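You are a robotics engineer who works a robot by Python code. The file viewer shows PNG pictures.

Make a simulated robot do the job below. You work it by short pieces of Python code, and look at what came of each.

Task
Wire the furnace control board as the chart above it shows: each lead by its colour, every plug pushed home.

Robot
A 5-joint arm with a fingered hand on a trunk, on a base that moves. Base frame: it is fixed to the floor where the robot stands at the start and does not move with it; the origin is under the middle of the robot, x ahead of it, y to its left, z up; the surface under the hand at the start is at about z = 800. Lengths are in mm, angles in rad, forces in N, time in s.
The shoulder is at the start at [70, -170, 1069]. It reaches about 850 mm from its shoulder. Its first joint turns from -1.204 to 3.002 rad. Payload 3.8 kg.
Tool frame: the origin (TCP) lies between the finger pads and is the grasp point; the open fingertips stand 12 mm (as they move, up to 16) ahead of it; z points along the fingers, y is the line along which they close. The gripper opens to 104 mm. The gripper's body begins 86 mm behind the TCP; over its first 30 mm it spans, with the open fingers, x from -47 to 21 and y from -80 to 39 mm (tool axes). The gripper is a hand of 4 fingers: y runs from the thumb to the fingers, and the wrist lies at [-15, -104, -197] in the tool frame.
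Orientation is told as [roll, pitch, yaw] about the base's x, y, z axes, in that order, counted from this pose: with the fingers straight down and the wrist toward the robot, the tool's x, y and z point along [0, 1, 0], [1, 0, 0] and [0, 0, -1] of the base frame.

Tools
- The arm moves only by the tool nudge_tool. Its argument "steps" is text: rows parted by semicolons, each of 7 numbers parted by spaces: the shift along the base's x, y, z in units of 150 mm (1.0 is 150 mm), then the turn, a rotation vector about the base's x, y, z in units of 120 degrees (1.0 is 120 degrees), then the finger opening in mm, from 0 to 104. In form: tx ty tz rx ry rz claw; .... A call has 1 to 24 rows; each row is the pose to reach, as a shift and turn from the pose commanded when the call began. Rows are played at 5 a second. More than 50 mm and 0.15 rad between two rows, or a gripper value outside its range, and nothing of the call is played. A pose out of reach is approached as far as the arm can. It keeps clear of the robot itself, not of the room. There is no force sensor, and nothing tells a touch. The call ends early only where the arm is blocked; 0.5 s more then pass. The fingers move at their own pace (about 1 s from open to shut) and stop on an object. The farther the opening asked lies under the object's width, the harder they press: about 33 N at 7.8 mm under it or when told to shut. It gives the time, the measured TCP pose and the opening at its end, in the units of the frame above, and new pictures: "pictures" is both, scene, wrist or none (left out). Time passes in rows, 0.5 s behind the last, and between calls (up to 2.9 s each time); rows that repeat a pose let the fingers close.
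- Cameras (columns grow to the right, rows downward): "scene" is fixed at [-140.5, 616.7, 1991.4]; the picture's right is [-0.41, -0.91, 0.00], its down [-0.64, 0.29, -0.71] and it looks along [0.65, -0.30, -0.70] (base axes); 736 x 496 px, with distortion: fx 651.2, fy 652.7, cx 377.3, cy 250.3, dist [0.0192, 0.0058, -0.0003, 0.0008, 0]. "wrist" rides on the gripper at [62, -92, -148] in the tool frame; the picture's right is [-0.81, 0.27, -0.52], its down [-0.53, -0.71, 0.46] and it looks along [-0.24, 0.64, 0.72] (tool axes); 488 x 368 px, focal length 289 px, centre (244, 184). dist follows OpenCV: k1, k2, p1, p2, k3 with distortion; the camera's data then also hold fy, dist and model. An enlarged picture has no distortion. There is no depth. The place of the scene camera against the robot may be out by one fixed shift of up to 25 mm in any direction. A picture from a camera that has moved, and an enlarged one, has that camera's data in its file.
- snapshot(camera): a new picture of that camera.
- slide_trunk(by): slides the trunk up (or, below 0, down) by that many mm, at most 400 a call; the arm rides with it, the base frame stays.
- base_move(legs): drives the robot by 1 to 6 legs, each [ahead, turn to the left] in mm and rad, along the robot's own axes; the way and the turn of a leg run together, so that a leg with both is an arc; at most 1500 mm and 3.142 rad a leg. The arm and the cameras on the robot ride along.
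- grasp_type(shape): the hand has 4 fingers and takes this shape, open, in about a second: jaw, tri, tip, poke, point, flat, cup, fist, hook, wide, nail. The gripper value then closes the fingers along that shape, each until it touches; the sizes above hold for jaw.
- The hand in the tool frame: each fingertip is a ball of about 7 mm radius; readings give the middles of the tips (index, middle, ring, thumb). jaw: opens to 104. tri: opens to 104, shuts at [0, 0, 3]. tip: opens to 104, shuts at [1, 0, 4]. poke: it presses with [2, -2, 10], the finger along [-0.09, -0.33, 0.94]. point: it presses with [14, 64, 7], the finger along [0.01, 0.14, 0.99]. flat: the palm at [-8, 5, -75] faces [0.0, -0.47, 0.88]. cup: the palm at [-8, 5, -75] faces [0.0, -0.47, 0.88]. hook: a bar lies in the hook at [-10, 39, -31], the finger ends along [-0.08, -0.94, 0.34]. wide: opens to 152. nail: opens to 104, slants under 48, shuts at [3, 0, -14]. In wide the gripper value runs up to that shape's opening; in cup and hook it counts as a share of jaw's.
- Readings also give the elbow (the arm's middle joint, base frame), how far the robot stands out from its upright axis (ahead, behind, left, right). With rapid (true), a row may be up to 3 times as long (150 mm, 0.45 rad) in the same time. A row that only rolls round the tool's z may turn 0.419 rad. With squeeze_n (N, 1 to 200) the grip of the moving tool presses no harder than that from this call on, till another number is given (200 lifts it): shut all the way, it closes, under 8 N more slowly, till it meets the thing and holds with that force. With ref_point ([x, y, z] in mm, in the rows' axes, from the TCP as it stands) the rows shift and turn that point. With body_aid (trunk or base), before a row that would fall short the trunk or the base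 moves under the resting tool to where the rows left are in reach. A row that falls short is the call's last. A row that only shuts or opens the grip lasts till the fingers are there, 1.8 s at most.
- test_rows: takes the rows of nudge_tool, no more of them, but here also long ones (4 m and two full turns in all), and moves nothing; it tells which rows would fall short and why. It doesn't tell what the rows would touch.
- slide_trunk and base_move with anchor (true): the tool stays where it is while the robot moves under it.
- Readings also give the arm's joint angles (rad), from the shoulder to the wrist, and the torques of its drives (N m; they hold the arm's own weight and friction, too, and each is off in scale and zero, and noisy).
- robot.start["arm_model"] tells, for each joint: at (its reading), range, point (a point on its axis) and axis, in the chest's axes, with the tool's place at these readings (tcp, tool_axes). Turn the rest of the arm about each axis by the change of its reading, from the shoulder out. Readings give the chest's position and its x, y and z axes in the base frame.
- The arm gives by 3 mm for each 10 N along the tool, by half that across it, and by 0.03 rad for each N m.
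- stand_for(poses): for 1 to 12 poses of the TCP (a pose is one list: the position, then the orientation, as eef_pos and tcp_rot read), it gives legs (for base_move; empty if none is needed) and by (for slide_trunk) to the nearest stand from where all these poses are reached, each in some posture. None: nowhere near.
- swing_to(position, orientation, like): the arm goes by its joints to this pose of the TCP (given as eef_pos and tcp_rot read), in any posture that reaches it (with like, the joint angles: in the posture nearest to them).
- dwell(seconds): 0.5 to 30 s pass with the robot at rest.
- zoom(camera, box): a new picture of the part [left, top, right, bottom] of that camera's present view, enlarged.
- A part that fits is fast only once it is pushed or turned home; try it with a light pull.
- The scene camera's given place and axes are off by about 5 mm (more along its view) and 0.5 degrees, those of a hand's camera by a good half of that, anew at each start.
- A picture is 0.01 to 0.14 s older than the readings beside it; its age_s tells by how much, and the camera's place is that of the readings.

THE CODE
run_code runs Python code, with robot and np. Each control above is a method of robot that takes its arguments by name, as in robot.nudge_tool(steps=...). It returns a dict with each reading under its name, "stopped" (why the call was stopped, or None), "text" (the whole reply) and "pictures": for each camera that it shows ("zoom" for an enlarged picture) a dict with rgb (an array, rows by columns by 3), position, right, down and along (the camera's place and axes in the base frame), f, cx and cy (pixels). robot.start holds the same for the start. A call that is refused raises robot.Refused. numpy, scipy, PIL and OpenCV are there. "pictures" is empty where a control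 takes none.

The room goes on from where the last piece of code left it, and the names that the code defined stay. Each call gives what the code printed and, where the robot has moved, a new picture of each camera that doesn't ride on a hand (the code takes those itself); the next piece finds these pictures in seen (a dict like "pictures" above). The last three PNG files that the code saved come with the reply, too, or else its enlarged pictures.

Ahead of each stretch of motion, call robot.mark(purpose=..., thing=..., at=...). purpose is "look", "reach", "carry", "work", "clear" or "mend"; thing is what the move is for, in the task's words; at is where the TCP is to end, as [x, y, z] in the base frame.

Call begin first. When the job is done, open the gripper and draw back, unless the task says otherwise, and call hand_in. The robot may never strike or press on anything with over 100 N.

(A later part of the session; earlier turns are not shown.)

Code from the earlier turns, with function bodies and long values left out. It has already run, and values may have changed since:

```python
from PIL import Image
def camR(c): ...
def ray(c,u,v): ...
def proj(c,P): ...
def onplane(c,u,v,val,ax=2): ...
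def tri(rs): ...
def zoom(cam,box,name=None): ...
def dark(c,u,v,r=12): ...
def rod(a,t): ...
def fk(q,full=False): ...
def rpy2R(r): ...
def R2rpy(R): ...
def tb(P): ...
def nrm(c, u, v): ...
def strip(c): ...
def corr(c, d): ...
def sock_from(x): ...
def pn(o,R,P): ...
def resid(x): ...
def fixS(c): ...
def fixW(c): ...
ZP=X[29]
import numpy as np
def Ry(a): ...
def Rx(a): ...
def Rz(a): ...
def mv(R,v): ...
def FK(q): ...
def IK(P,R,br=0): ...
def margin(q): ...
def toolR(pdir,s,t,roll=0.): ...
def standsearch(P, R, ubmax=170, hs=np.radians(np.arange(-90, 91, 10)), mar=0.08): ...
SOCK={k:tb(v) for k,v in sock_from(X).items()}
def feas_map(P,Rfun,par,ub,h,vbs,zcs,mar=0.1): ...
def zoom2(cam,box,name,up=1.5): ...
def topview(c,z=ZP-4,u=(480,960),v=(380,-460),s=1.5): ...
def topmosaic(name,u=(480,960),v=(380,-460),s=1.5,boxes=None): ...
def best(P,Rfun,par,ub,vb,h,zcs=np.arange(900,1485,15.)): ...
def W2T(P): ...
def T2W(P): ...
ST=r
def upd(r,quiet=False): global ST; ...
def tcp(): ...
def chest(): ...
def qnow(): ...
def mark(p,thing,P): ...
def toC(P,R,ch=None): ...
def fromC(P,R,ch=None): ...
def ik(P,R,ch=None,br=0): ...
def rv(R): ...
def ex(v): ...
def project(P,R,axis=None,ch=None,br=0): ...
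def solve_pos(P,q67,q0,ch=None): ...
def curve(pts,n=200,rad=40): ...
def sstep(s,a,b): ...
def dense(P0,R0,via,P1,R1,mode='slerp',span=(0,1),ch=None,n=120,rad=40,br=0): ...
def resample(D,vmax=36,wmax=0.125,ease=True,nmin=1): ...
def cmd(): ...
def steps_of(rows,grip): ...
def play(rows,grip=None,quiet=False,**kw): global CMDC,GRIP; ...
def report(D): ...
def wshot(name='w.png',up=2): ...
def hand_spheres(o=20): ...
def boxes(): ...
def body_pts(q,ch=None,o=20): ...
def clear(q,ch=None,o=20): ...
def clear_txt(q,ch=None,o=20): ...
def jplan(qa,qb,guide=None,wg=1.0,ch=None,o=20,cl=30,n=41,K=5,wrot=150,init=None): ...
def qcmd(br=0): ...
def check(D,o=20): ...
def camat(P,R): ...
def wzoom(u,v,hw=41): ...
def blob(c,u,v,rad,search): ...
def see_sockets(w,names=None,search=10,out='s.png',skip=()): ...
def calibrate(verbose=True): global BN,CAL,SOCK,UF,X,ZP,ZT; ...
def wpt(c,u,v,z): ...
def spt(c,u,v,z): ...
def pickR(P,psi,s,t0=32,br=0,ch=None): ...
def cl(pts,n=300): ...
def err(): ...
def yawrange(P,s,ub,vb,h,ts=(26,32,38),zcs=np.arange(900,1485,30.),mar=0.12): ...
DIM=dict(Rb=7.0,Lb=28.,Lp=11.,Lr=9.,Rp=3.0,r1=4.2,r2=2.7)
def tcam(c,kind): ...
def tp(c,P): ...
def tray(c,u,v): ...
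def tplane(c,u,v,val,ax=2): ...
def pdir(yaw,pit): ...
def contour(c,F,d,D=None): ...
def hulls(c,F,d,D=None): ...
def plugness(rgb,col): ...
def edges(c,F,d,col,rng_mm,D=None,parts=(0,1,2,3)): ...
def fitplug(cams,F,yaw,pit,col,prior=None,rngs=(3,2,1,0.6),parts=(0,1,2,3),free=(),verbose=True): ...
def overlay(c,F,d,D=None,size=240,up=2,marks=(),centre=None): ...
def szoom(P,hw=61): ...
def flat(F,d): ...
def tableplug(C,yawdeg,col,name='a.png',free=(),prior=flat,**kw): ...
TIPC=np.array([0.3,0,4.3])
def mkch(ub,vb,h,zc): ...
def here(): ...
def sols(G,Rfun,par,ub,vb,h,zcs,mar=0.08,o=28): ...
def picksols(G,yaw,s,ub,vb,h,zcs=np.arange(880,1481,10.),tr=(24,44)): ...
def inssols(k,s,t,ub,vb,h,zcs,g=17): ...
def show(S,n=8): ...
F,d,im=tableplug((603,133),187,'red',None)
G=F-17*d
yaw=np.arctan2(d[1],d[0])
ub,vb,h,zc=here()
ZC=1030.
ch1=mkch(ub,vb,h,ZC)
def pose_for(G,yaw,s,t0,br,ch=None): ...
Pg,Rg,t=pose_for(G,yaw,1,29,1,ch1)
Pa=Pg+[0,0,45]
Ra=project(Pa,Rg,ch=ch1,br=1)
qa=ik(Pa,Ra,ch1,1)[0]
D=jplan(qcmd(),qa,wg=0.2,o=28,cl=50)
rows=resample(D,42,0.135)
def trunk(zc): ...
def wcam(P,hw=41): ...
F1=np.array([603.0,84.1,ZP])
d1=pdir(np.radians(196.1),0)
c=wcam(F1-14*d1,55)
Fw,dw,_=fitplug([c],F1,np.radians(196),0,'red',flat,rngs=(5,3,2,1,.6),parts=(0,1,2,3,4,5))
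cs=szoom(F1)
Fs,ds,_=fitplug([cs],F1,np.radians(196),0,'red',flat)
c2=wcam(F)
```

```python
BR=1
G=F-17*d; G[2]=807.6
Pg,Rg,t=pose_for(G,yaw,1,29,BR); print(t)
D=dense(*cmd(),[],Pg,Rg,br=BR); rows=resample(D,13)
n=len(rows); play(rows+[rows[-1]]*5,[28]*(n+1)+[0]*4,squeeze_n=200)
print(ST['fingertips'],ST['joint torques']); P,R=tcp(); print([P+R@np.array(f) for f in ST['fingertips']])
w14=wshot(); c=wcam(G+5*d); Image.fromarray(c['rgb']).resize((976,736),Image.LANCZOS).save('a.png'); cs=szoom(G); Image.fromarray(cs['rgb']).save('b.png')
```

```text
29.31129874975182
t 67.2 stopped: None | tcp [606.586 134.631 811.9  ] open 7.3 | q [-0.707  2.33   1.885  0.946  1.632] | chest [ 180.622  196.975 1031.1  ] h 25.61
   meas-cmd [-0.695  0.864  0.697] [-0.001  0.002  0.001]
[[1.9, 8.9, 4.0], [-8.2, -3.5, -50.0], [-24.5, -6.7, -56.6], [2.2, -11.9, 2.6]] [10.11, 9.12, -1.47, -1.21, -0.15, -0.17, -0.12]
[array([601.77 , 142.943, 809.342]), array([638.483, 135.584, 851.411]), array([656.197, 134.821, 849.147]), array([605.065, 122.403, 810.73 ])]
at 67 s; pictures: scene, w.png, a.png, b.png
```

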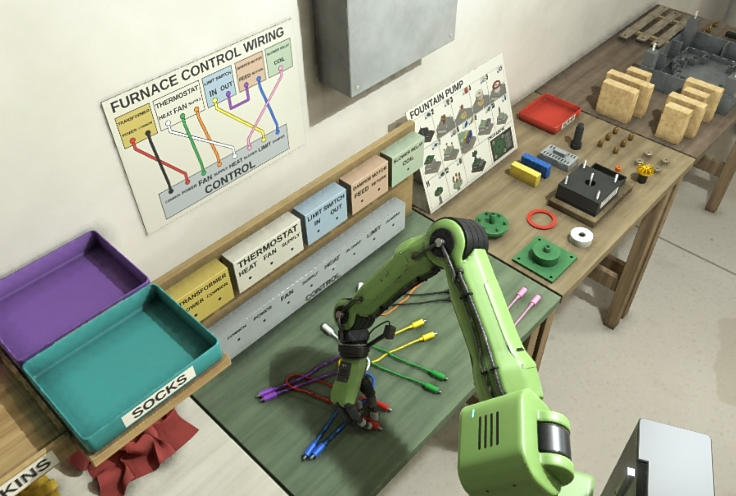

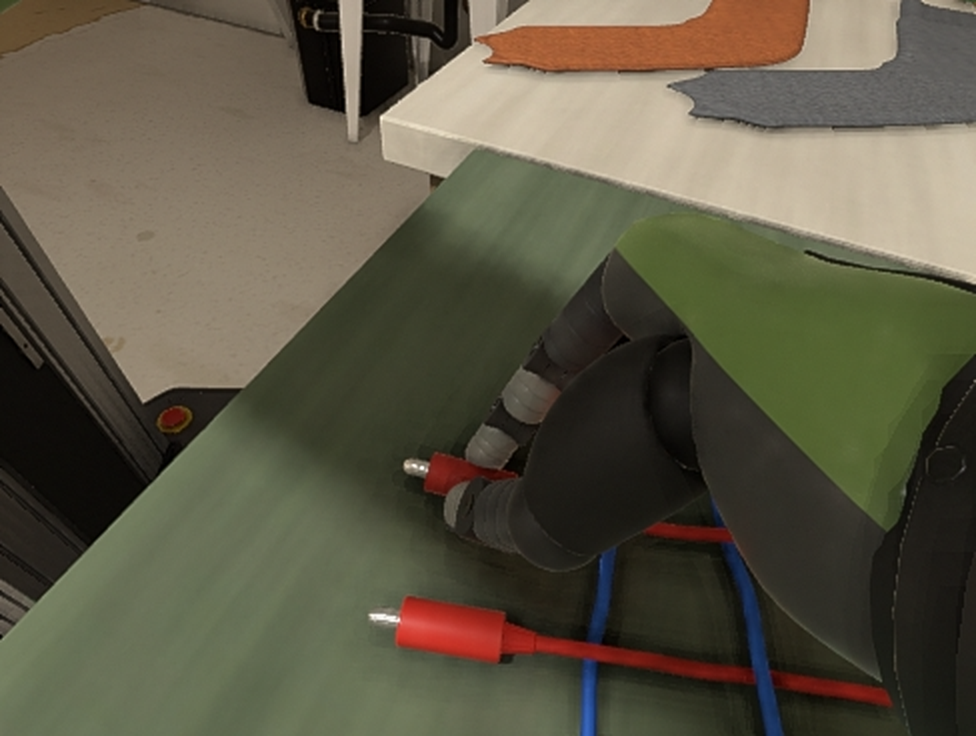

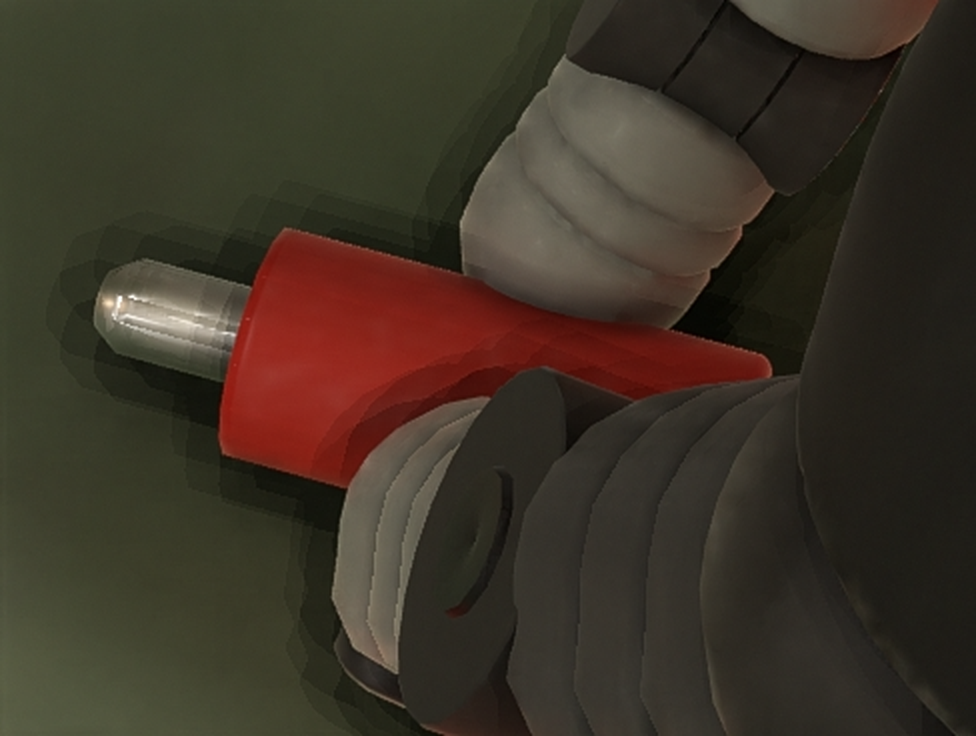

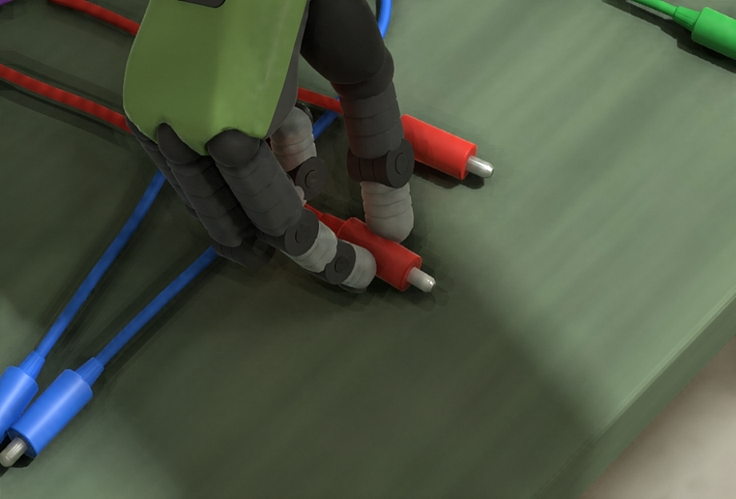

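```python
Fg,dg,_=fitplug([c,cs],F,yaw,0,'red',None,parts=(0,1,4,5)); P,R=tcp(); print('in hand',R.T@(Fg-P),R.T@dg)
mark('carry','red lead plug',SOCK['cPOWER']-[20,0,0])
P0,R0c=cmd(); P1=P0+[8,0,60]; R1=project(P1,R0c,br=BR)
play(resample(dense(P0,R0c,[],P1,R1,br=BR),16),0)
print(ST['fingertips'])
P,R=tcp(); F0=P+R@(Rg.T@(Fg-Pg)); d0=R@(Rg.T@dg)
c=wcam(F0-6*d0); cs=szoom(F0)
F2,d2,_=fitplug([c,cs],F0,np.arctan2(d0[1],d0[0]),np.arcsin(d0[2]),'red',None,parts=(0,1,4,5)); print('in hand',R.T@(F2-P),R.T@d2)
Image.fromarray(np.hstack([overlay(c,F2,d2,size=340),overlay(cs,F2,d2,size=340)])).save('a.png')
```

```text
F [587.336 128.993 806.825] yaw,pitch [-170.4    1.3] [] sd [0.06 0.04 0.07] [0.2 0.4] n [39, 30] rms 0.8
in hand [14.782 -2.92  14.178] [ 0.881 -0.029  0.472]
t 69.1 stopped: None | tcp [612.423 135.135 870.1  ] open 0.0 | q [-0.578  2.346  1.845  1.105  1.73 ] | chest [ 180.775  197.345 1030.9  ] h 25.62
   meas-cmd [-2.858  1.368 -1.103] [-0.003  0.001 -0.   ]
[[1.3, 6.3, 3.5], [-9.4, -3.3, -53.7], [-24.6, -7.5, -61.4], [0.7, -2.5, 1.0]]
F [592.188 136.452 876.264] yaw,pitch [-205.4   51.5] [] sd [1000. 1000. 1000.] [57295.8 57295.8] n [0, 0] rms 0.0
in hand [20.142  4.405  4.905] [ 0.843  0.355 -0.404]
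at 69 s; pictures: scene, a.png
```

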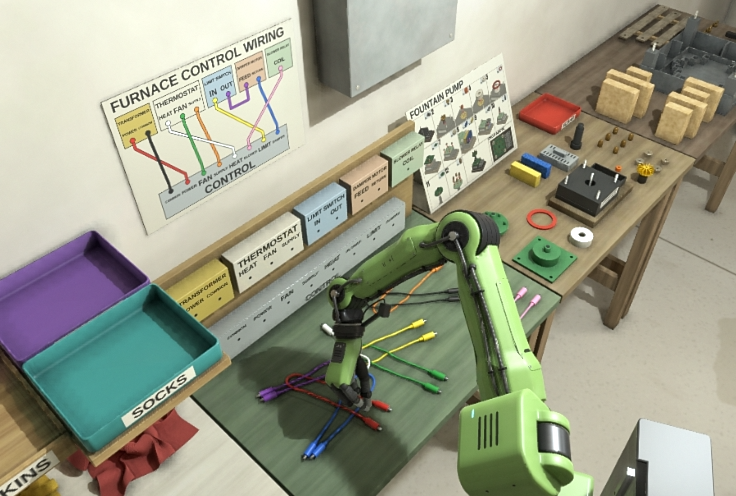

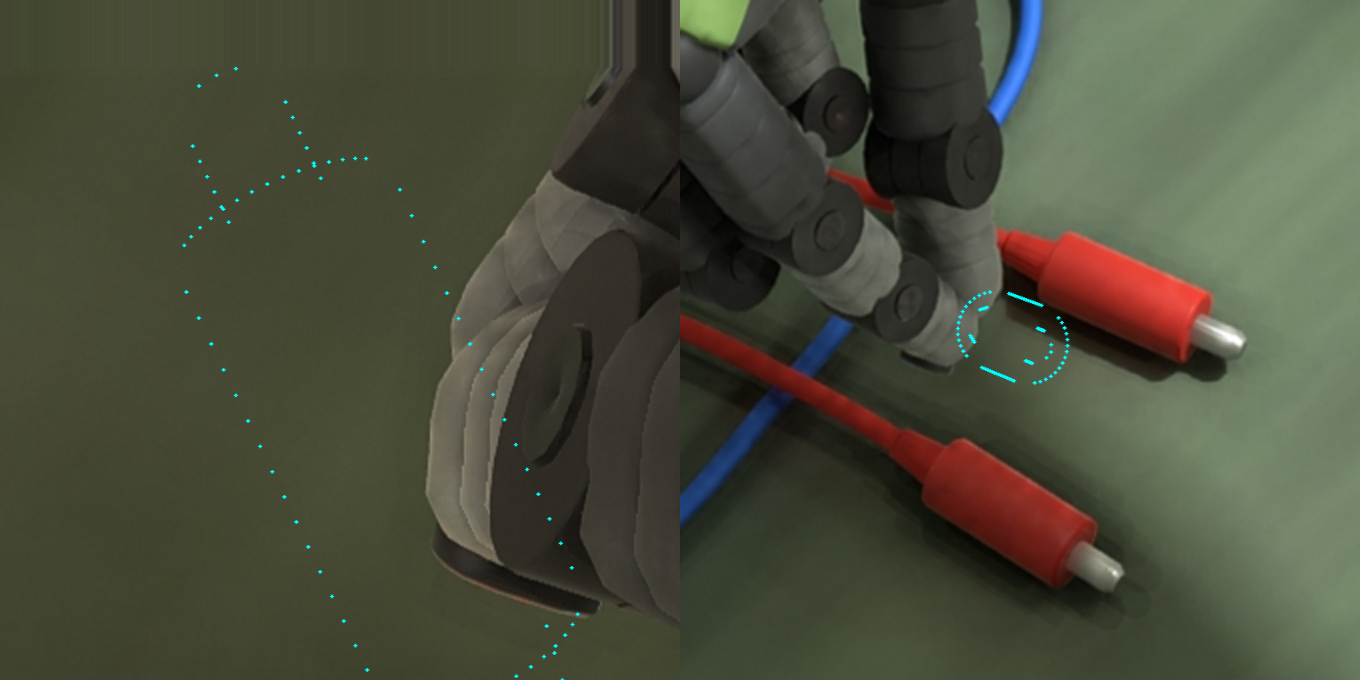

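```python
mark('mend','red lead plug',Pg)
r=upd(robot.grasp_type(shape='nail')); print(r['text'])
w=wshot(); 
```

```text
t 70.0 stopped: None | tcp [612.515 135.097 869.9  ] open 90.4 | q [-0.579  2.346  1.845  1.103  1.73 ] | chest [ 180.737  197.252 1030.9  ] h 25.62
clock: 70.0
eef_pos: [514.2, 359.2, 869.9]
tcp_rot: [0.539, -0.01, 2.112]
opening: 90.4
shape: nail
fingertips: [[-1.2, 56.2, 2.7], [-7.1, -3.4, -48.7], [-25.3, -7.3, -55.4], [-0.2, -55.1, 2.6]]
joint angles: [-0.579, 2.346, 0.0, 1.845, 0.0, 1.103, 1.73]
joint torques: [10.89, 8.88, -0.93, -2.4, -0.1, 0.35, -0.02]
elbow: [548.3, 142.7, 1214.3]
trunk travel left (down, up): [-483.0, 457.0]
robot x, y, heading: [92.4, 250.6, 0.841]
stands out: [496.0, 272.0, 309.0, 485.0]
chest position: [91.5, 251.4, 1030.9]
chest axes: [[0.6676, 0.7445, 0.0], [-0.7445, 0.6676, 0.0002], [0.0002, -0.0001, 1.0]]
at 70 s; pictures: scene, w.png
```

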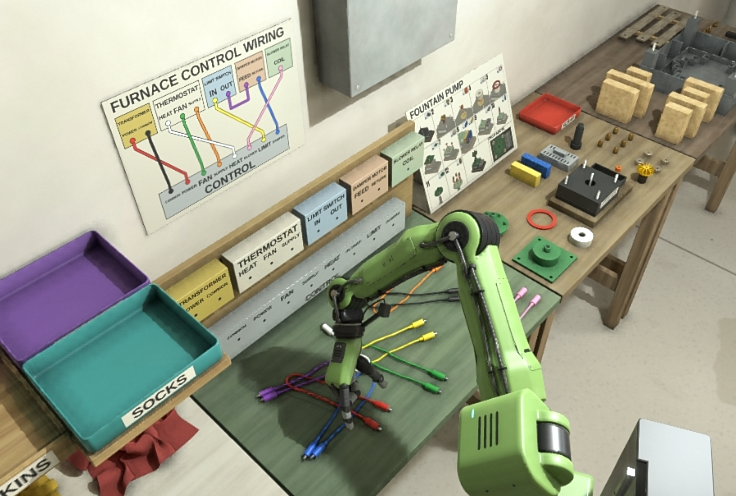

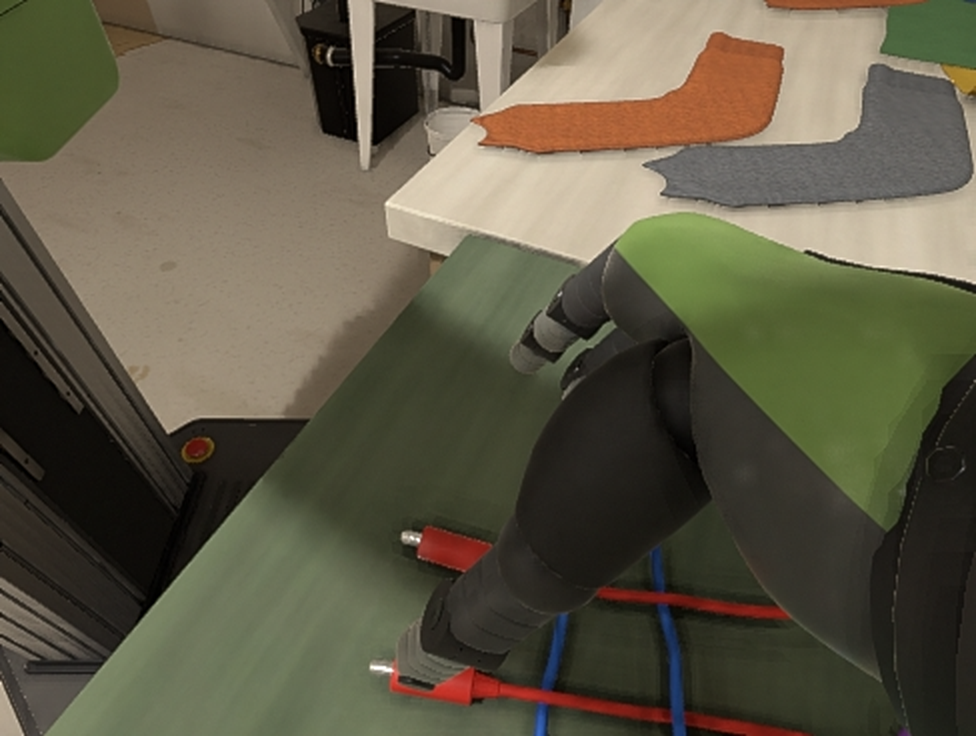

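```python
P0,R0c=cmd(); P1=Pg+[0,0,26]; R1=project(P1,Rg,br=BR)
rows=resample(dense(P0,R0c,[],P1,R1,br=BR),8)
play(rows+[rows[-1]],26)
print(ST['fingertips']); P,R=tcp(); print([P+R@np.array(f) for f in ST['fingertips']])
w=wshot(); c=wcam(P+R@[0,0,-10],55); Image.fromarray(c['rgb']).resize((976,736),Image.LANCZOS).save('a.png'); cs=szoom(P,45); Image.fromarray(cs['rgb']).save('b.png')
```

```text
t 74.1 stopped: None | tcp [606.93  135.462 838.4  ] open 27.0 | q [-0.654  2.334  1.874  1.023  1.674] | chest [ 180.829  197.214 1030.9  ] h 25.62
   meas-cmd [-0.351  1.695  1.197] [-0.001  0.003  0.001]
[[1.9, 19.7, -14.0], [-9.5, -4.1, -46.3], [-25.8, -6.9, -55.3], [2.7, -21.7, -14.7]]
[array([609.488, 155.641, 851.59 ]), array([639.261, 135.898, 873.116]), array([658.076, 135.965, 872.387]), array([615.459, 114.664, 852.146])]
at 74 s; pictures: scene, w.png, a.png, b.png
```

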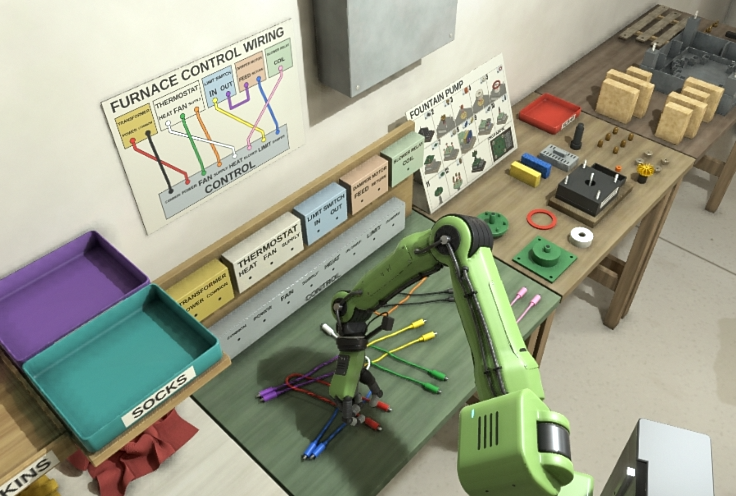

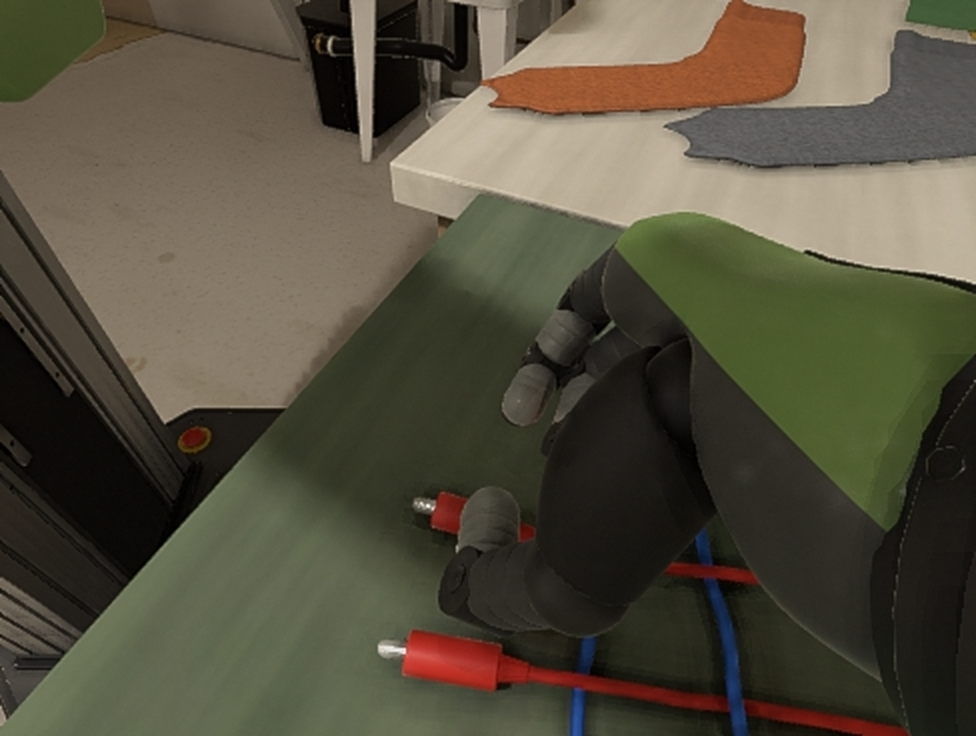

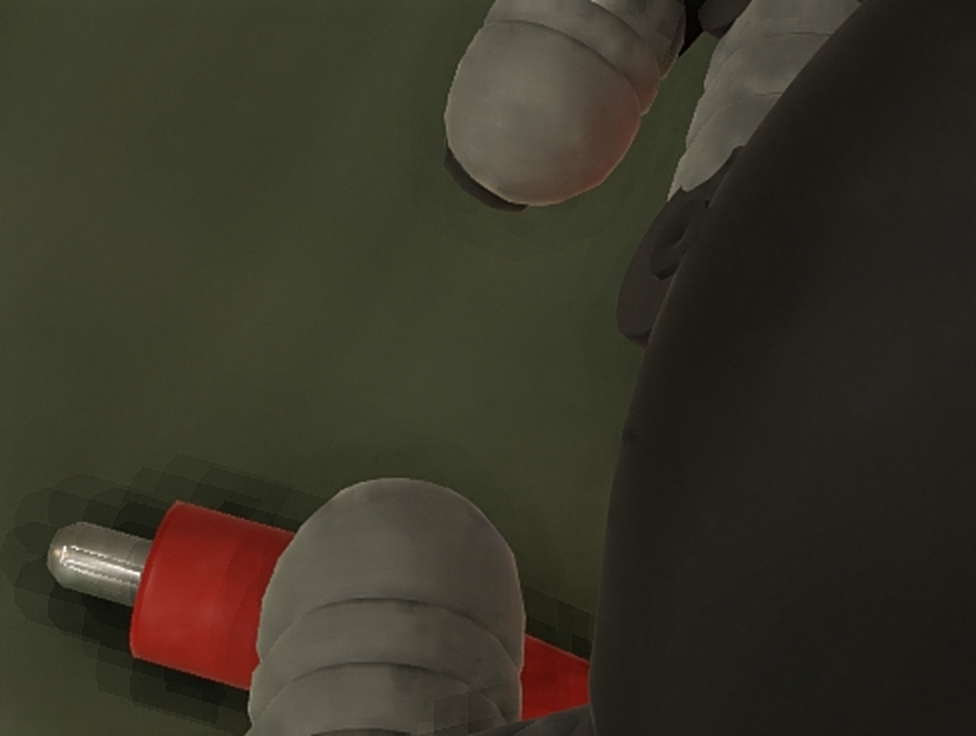

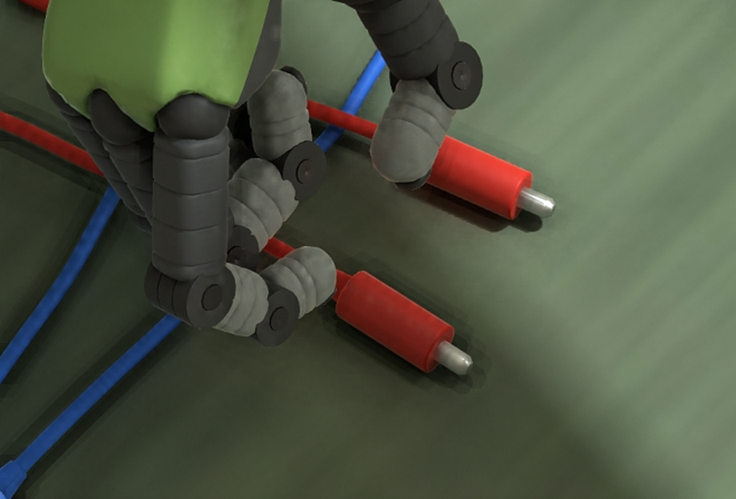

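```python
TIPC=np.array([2.3,-0.5,-14.3])
cs=szoom(F); cw=wcam(F)
F,d,_=fitplug([cs],F,yaw,0,'red',flat,parts=(0,1,2,4,5)); yaw=np.arctan2(d[1],d[0])
G=F-16*d; G[2]=806.0
Pg,Rg,t=pose_for(G,yaw,1,29,BR); print(t,Pg)
E,_=err(); Pg[:2]-=0.5*E[:2]; Rg=project(Pg,Rg,br=BR)
mark('reach','red lead plug',Pg)
D=dense(*cmd(),[Pg+[0,0,18]],Pg,Rg,br=BR,rad=8); rows=resample(D,11)
play(rows,23)
print(ST['fingertips'],ST['joint torques']); P,R=tcp(); print([P+R@np.array(f) for f in ST['fingertips']])
c=wcam(G+3*d,50); Image.fromarray(c['rgb']).resize((976,736),Image.LANCZOS).save('a.png'); cs=szoom(G,45); Image.fromarray(cs['rgb']).save('b.png')
```

```text
F [588.163 130.517 807.62 ] yaw,pitch [-172.1    0. ] [] sd [0.08 0.1  0.16] [0.4 0.5] n [57] rms 0.55
29.381919012706014 [598.978 132.518 792.411]
t 75.4 stopped: None | tcp [597.472 133.535 802.6  ] open 23.2 | q [-0.733  2.323  1.895  0.937  1.613] | chest [ 180.351  197.628 1031.   ] h 25.63
   meas-cmd [-1.681  1.864 10.189] [0.001 0.013 0.015]
!! clock: 75.4
eef_pos: [500.9, 352.0, 802.6]
tcp_rot: [0.529, -0.004, 2.117]
opening: 23.2
shape: nail
fingertips: [[3.0, 19.1, -13.1], [-9.5, -4.1, -46.3], [-25.8, -6.9, -55.3], [2.3, -19.1, -15.7]]
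joint angles: [-0.733, 2.323, 0.0, 1.895, 0.0, 0.937, 1.613]
joint torques: [10.12, 8.41, -1.21, -1.1, -0.14, -0.03, -0.17]
elbow: [569.9, 155.5, 1180.3]
out of reach, approached as far as the arm can: row 5 (row 5: the arm can't take that pose from this posture; short by 9.0 mm and 0.017 rad)
joints allow a turn about the tool's z of: [0.0, 0.0]
trunk travel left (down, up): [-483.0, 457.0]
robot x, y, heading: [92.4, 250.6, 0.841]
stands out: [482.0, 272.0, 309.0, 492.0]
chest position: [91.0, 251.6, 1031.0]
chest axes: [[0.6675, 0.7446, 0.0003], [-0.7446, 0.6675, -0.0003], [-0.0004, 0.0, 1.0]]
[[3.0, 19.1, -13.1], [-9.5, -4.1, -46.3], [-25.8, -6.9, -55.3], [2.3, -19.1, -15.7]] [10.12, 8.41, -1.21, -1.1, -0.14, -0.03, -0.17]
[array([598.533, 152.974, 815.5  ]), array([629.317, 134.171, 837.76 ]), array([648.14 , 134.253, 837.293]), array([606.27 , 115.509, 817.238])]
at 76 s; pictures: scene, a.png, b.png
```

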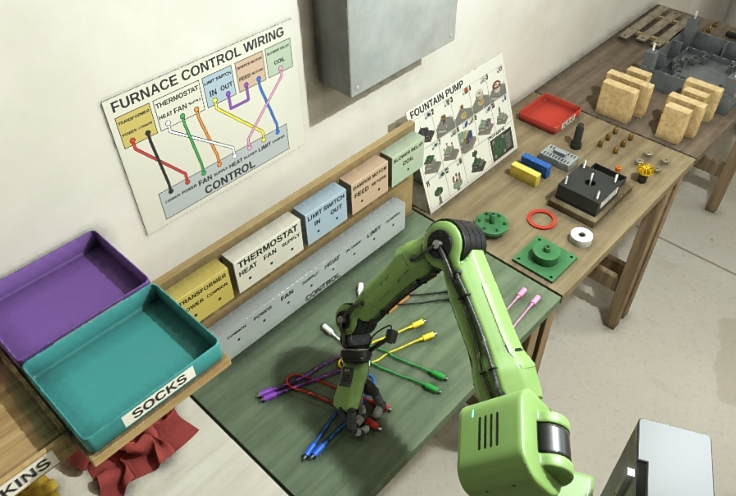

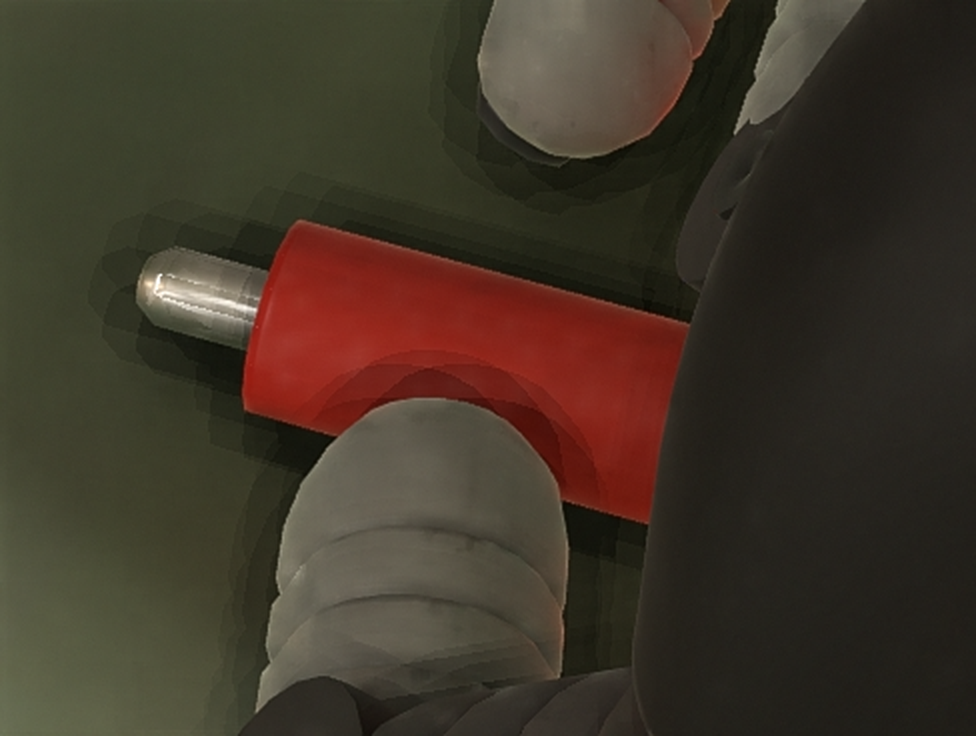

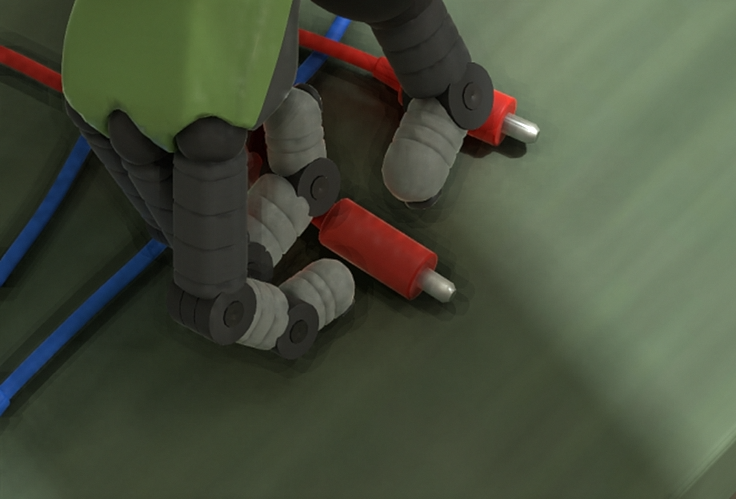

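```python
P0,R0c=cmd(); print(P0,ik(P0,R0c,br=1))
for dv in ([0,0,0],[0,0,-3],[0,0,-10],[0,0,-30],[0,0,10],[20,0,-10],[0,20,-10],[0,-20,-10],[-20,0,-10]):
    P1=P0+dv; R1=project(P1,R0c,br=1); print(dv,ik(P1,R1,br=1)[0],robot.test_rows(steps=steps_of([(P1,R1)],23))['text'].replace('\n',' | '))
P,R=tcp(); print([T2W(P+R@np.array(f)) for f in ST['fingertips']])
```

```text
[597.472 133.535 802.6  ] (array([-0.738,  2.326,  1.894,  0.936,  1.608]), np.float64(-0.003691347089071956), np.True_)
[0, 0, 0] [-0.734  2.324  1.898  0.931  1.609] every row is in reach | fingertips at the last pose, as now bent (base frame): [[495.0, 369.0, 816.0], [530.0, 363.0, 839.0], [547.0, 369.0, 838.0], [515.0, 336.0, 817.0]]
[0, 0, -3] [-0.74   2.324  1.9    0.92   1.605] every row is in reach | fingertips at the last pose, as now bent (base frame): [[495.0, 369.0, 812.0], [530.0, 363.0, 836.0], [547.0, 369.0, 835.0], [515.0, 336.0, 814.0]]
[0, 0, -10] [-0.754  2.324  1.905  0.893  1.594] every row is in reach | fingertips at the last pose, as now bent (base frame): [[495.0, 369.0, 805.0], [530.0, 363.0, 829.0], [547.0, 369.0, 828.0], [515.0, 336.0, 807.0]]
[0, 0, -30] [-0.792  2.328  1.923  0.811  1.566] every row is in reach | fingertips at the last pose, as now bent (base frame): [[494.0, 369.0, 785.0], [528.0, 362.0, 810.0], [545.0, 369.0, 810.0], [514.0, 336.0, 788.0]]
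[0, 0, 10] [-0.715  2.325  1.891  0.966  1.625] every row is in reach | fingertips at the last pose, as now bent (base frame): [[495.0, 369.0, 826.0], [531.0, 363.0, 848.0], [547.0, 370.0, 847.0], [515.0, 337.0, 827.0]]
[20, 0, -10] [-0.751  2.352  1.871  0.874  1.601] every row is in reach | fingertips at the last pose, as now bent (base frame): [[513.0, 376.0, 805.0], [546.0, 370.0, 831.0], [563.0, 376.0, 831.0], [532.0, 344.0, 808.0]]
[0, 20, -10] [-0.704  2.383  2.01   0.71   1.64 ] every row is in reach | fingertips at the last pose, as now bent (base frame): [[486.0, 387.0, 805.0], [518.0, 380.0, 832.0], [535.0, 386.0, 833.0], [505.0, 354.0, 809.0]]
[0, -20, -10] [-0.806  2.295  1.813  1.048  1.558] every row is in reach | fingertips at the last pose, as now bent (base frame): [[503.0, 350.0, 806.0], [540.0, 346.0, 826.0], [557.0, 353.0, 824.0], [524.0, 319.0, 806.0]]
[-20, 0, -10] [-0.763  2.314  1.939  0.911  1.589] every row is in reach | fingertips at the last pose, as now bent (base frame): [[476.0, 361.0, 806.0], [513.0, 356.0, 828.0], [529.0, 363.0, 826.0], [497.0, 329.0, 807.0]]
[array([494.441, 370.366, 815.5  ]), array([530.077, 364.774, 837.76 ]), array([547.437, 372.052, 837.293]), array([515.926, 338.713, 817.238])]
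at 76 s; pictures: scene
```

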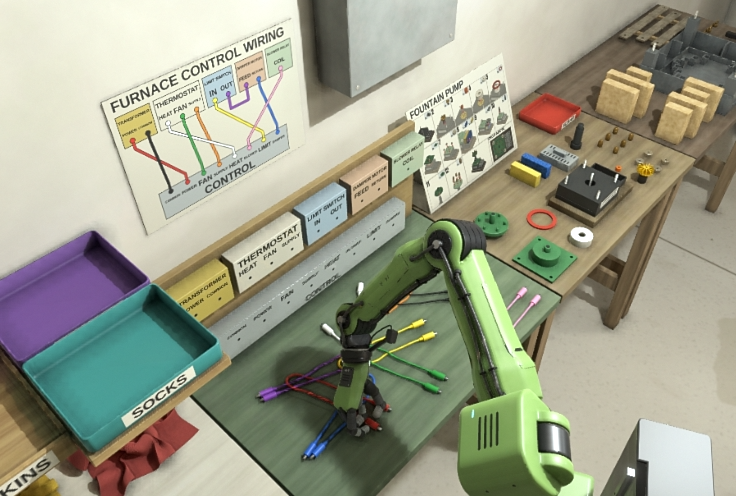

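```python
Pg,Rg,t=pose_for(G,yaw,1,29,BR)
D=dense(*cmd(),[],Pg,Rg,br=BR); rows=resample(D,4,ease=False); print(len(rows))
play(rows,23)
print(ST['fingertips'],ST['joint torques']); P,R=tcp(); print([P+R@np.array(f) for f in ST['fingertips']])
c=wcam(G+3*d,50); Image.fromarray(c['rgb']).resize((976,736),Image.LANCZOS).save('a.png'); cs=szoom(G,45); Image.fromarray(cs['rgb']).save('b.png')
```

```text
3
t 76.6 stopped: None | tcp [599.888 133.617 794.8  ] open 24.3 | q [-0.749  2.314  1.897  0.904  1.6  ] | chest [ 179.641  198.788 1029.9  ] h 25.63
   meas-cmd [0.908 1.098 2.389] [0.002 0.002 0.   ]
[[2.8, 19.1, -13.6], [-9.5, -4.1, -46.3], [-25.8, -6.9, -55.3], [1.9, -18.0, -16.2]] [8.3, 6.91, -1.47, -2.09, -0.12, -0.45, -0.22]
[array([601.481, 153.092, 808.058]), array([631.203, 133.74 , 830.438]), array([650.03 , 133.519, 830.256]), array([608.61 , 116.622, 809.805])]
at 77 s; pictures: scene, a.png, b.png
```

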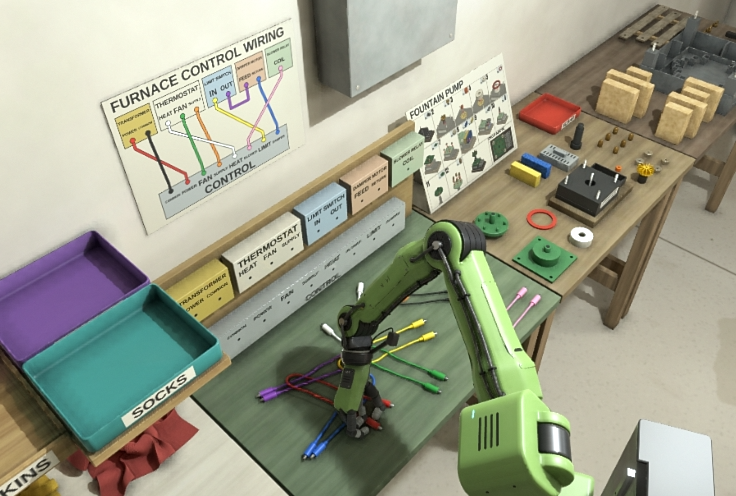

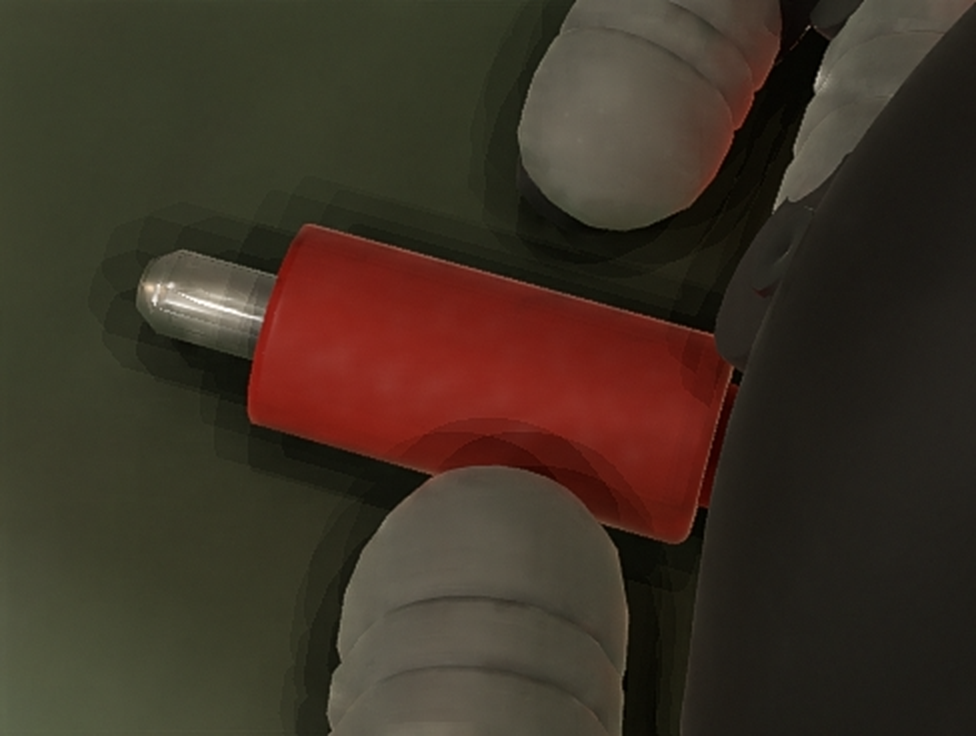

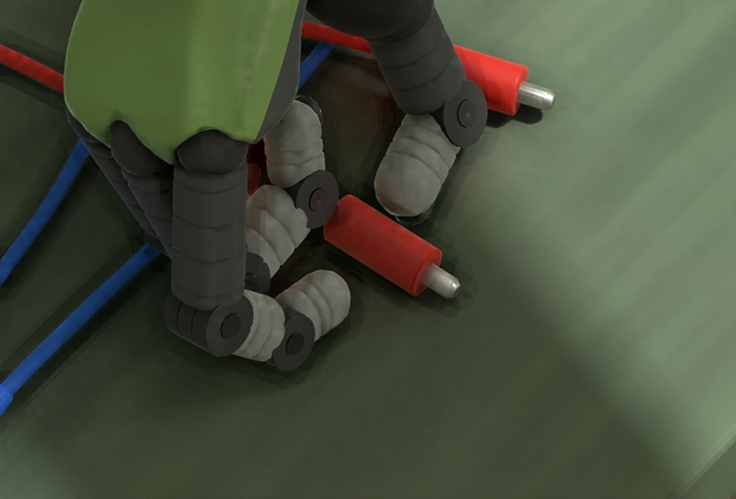

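```python
mark('carry','red lead plug',SOCK['cPOWER']-[20,0,0])
play([cmd()]*4,0,squeeze_n=5)
print(ST['fingertips'])
def inhand(col,Fh,dh,parts=(0,1,4,5),name='a.png',scene=True,rngs=(4,3,2,1,0.6),prior=None,hw=45):
    P,R=tcp(); F0=P+R@Fh; d0=R@dh
    c=wcam(F0-6*d0,hw); cams=[c]
    cs=szoom(F0)
    if scene: cams.append(cs)
    F2,d2,_=fitplug(cams,F0,np.arctan2(d0[1],d0[0]),np.arcsin(d0[2]),col,prior,parts=parts,rngs=rngs)
    Fh,dh=R.T@(F2-P),R.T@d2; ft=np.array(ST['fingertips']); m=(ft[0]+ft[3])/2; s=(m-Fh)@dh
    print('in hand',Fh,dh,'t',np.degrees(np.arctan2(dh[2],abs(dh[0]))).round(1),'side',np.degrees(np.arcsin(dh[1])).round(1),'grip at',s.round(1),'axis-tips',Fh+s*dh-m)
    Image.fromarray(np.hstack([overlay(c,F2,d2,size=340),overlay(cs,F2,d2,size=170,up=4)])).save(name)
    return Fh,dh
P,R=tcp(); Fh,dh=inhand('red',R.T@(F-P),R.T@d)
```

```text
t 78.1 stopped: None | tcp [600.591 131.918 793.1  ] open 9.4 | q [-0.749  2.311  1.895  0.906  1.597] | chest [ 181.234  198.453 1030.2  ] h 25.63
   meas-cmd [ 1.612 -0.6    0.689] [0.005 0.001 0.   ]
[[4.5, 9.6, -13.7], [-9.4, -3.7, -49.3], [-25.7, -7.0, -57.5], [3.8, -13.9, -16.3]]
F [589.136 128.593 806.775] yaw,pitch [-173.4   -0.2] [] sd [0.08 0.04 0.07] [0.2 0.3] n [30, 43] rms 0.68
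in hand [16.999 -1.655 -6.13 ] [0.869 0.023 0.494] t 29.6 side 1.3 grip at -15.6 axis-tips [-0.674  0.145  1.178]
at 78 s; pictures: scene, a.png
```

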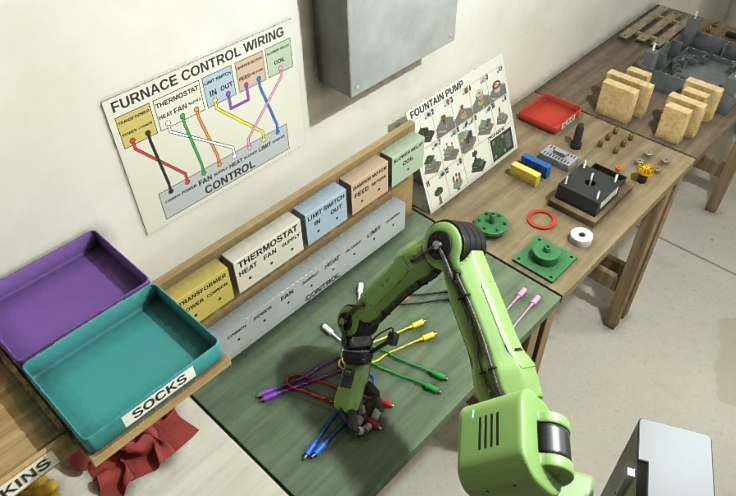

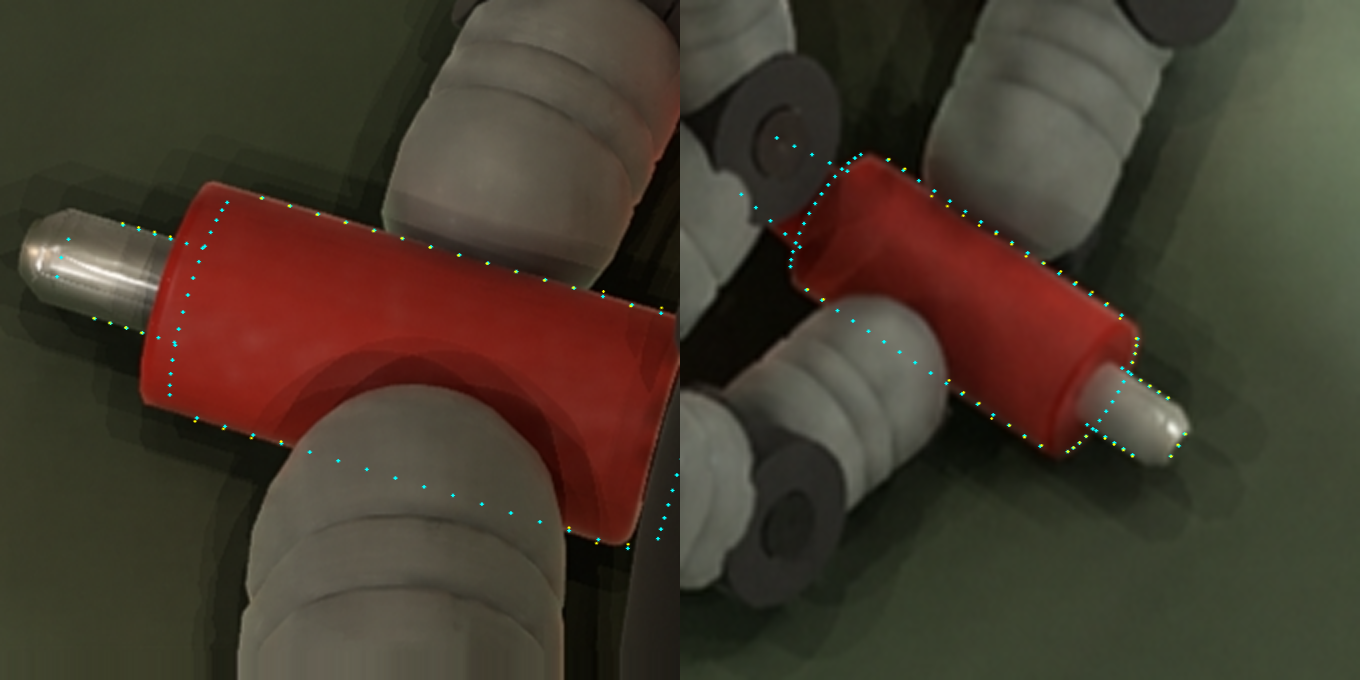

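```python
P0,R0c=cmd(); P1=P0+[6,0,60]; R1=project(P1,R0c,br=BR)
play(resample(dense(P0,R0c,[],P1,R1,br=BR),9),0)
print(ST['fingertips'])
Fh,dh=inhand('red',Fh,dh,scene=False,parts=(0,1,2,4,5))
```

```text
t 80.3 stopped: None | tcp [604.507 131.703 854.2  ] open 7.7 | q [-0.625  2.327  1.852  1.101  1.7  ] | chest [ 181.588  198.523 1030.1  ] h 25.62
   meas-cmd [-0.472 -0.815  1.789] [ 0.003  0.006 -0.01 ]
[[2.8, 9.9, -13.7], [-8.7, -4.4, -54.5], [-24.5, -5.7, -60.7], [2.0, -12.8, -15.1]]
F [593.574 126.817 868.148] yaw,pitch [-165.3    7.5] [] sd [0.11 0.29 0.45] [0.9 1.3] n [52] rms 0.42
in hand [17.333 -2.752 -5.472] [ 0.9   -0.093  0.425] t 25.3 side -5.4 grip at -17.4 axis-tips [-0.7    0.317  1.552]
at 80 s; pictures: scene, a.png
```

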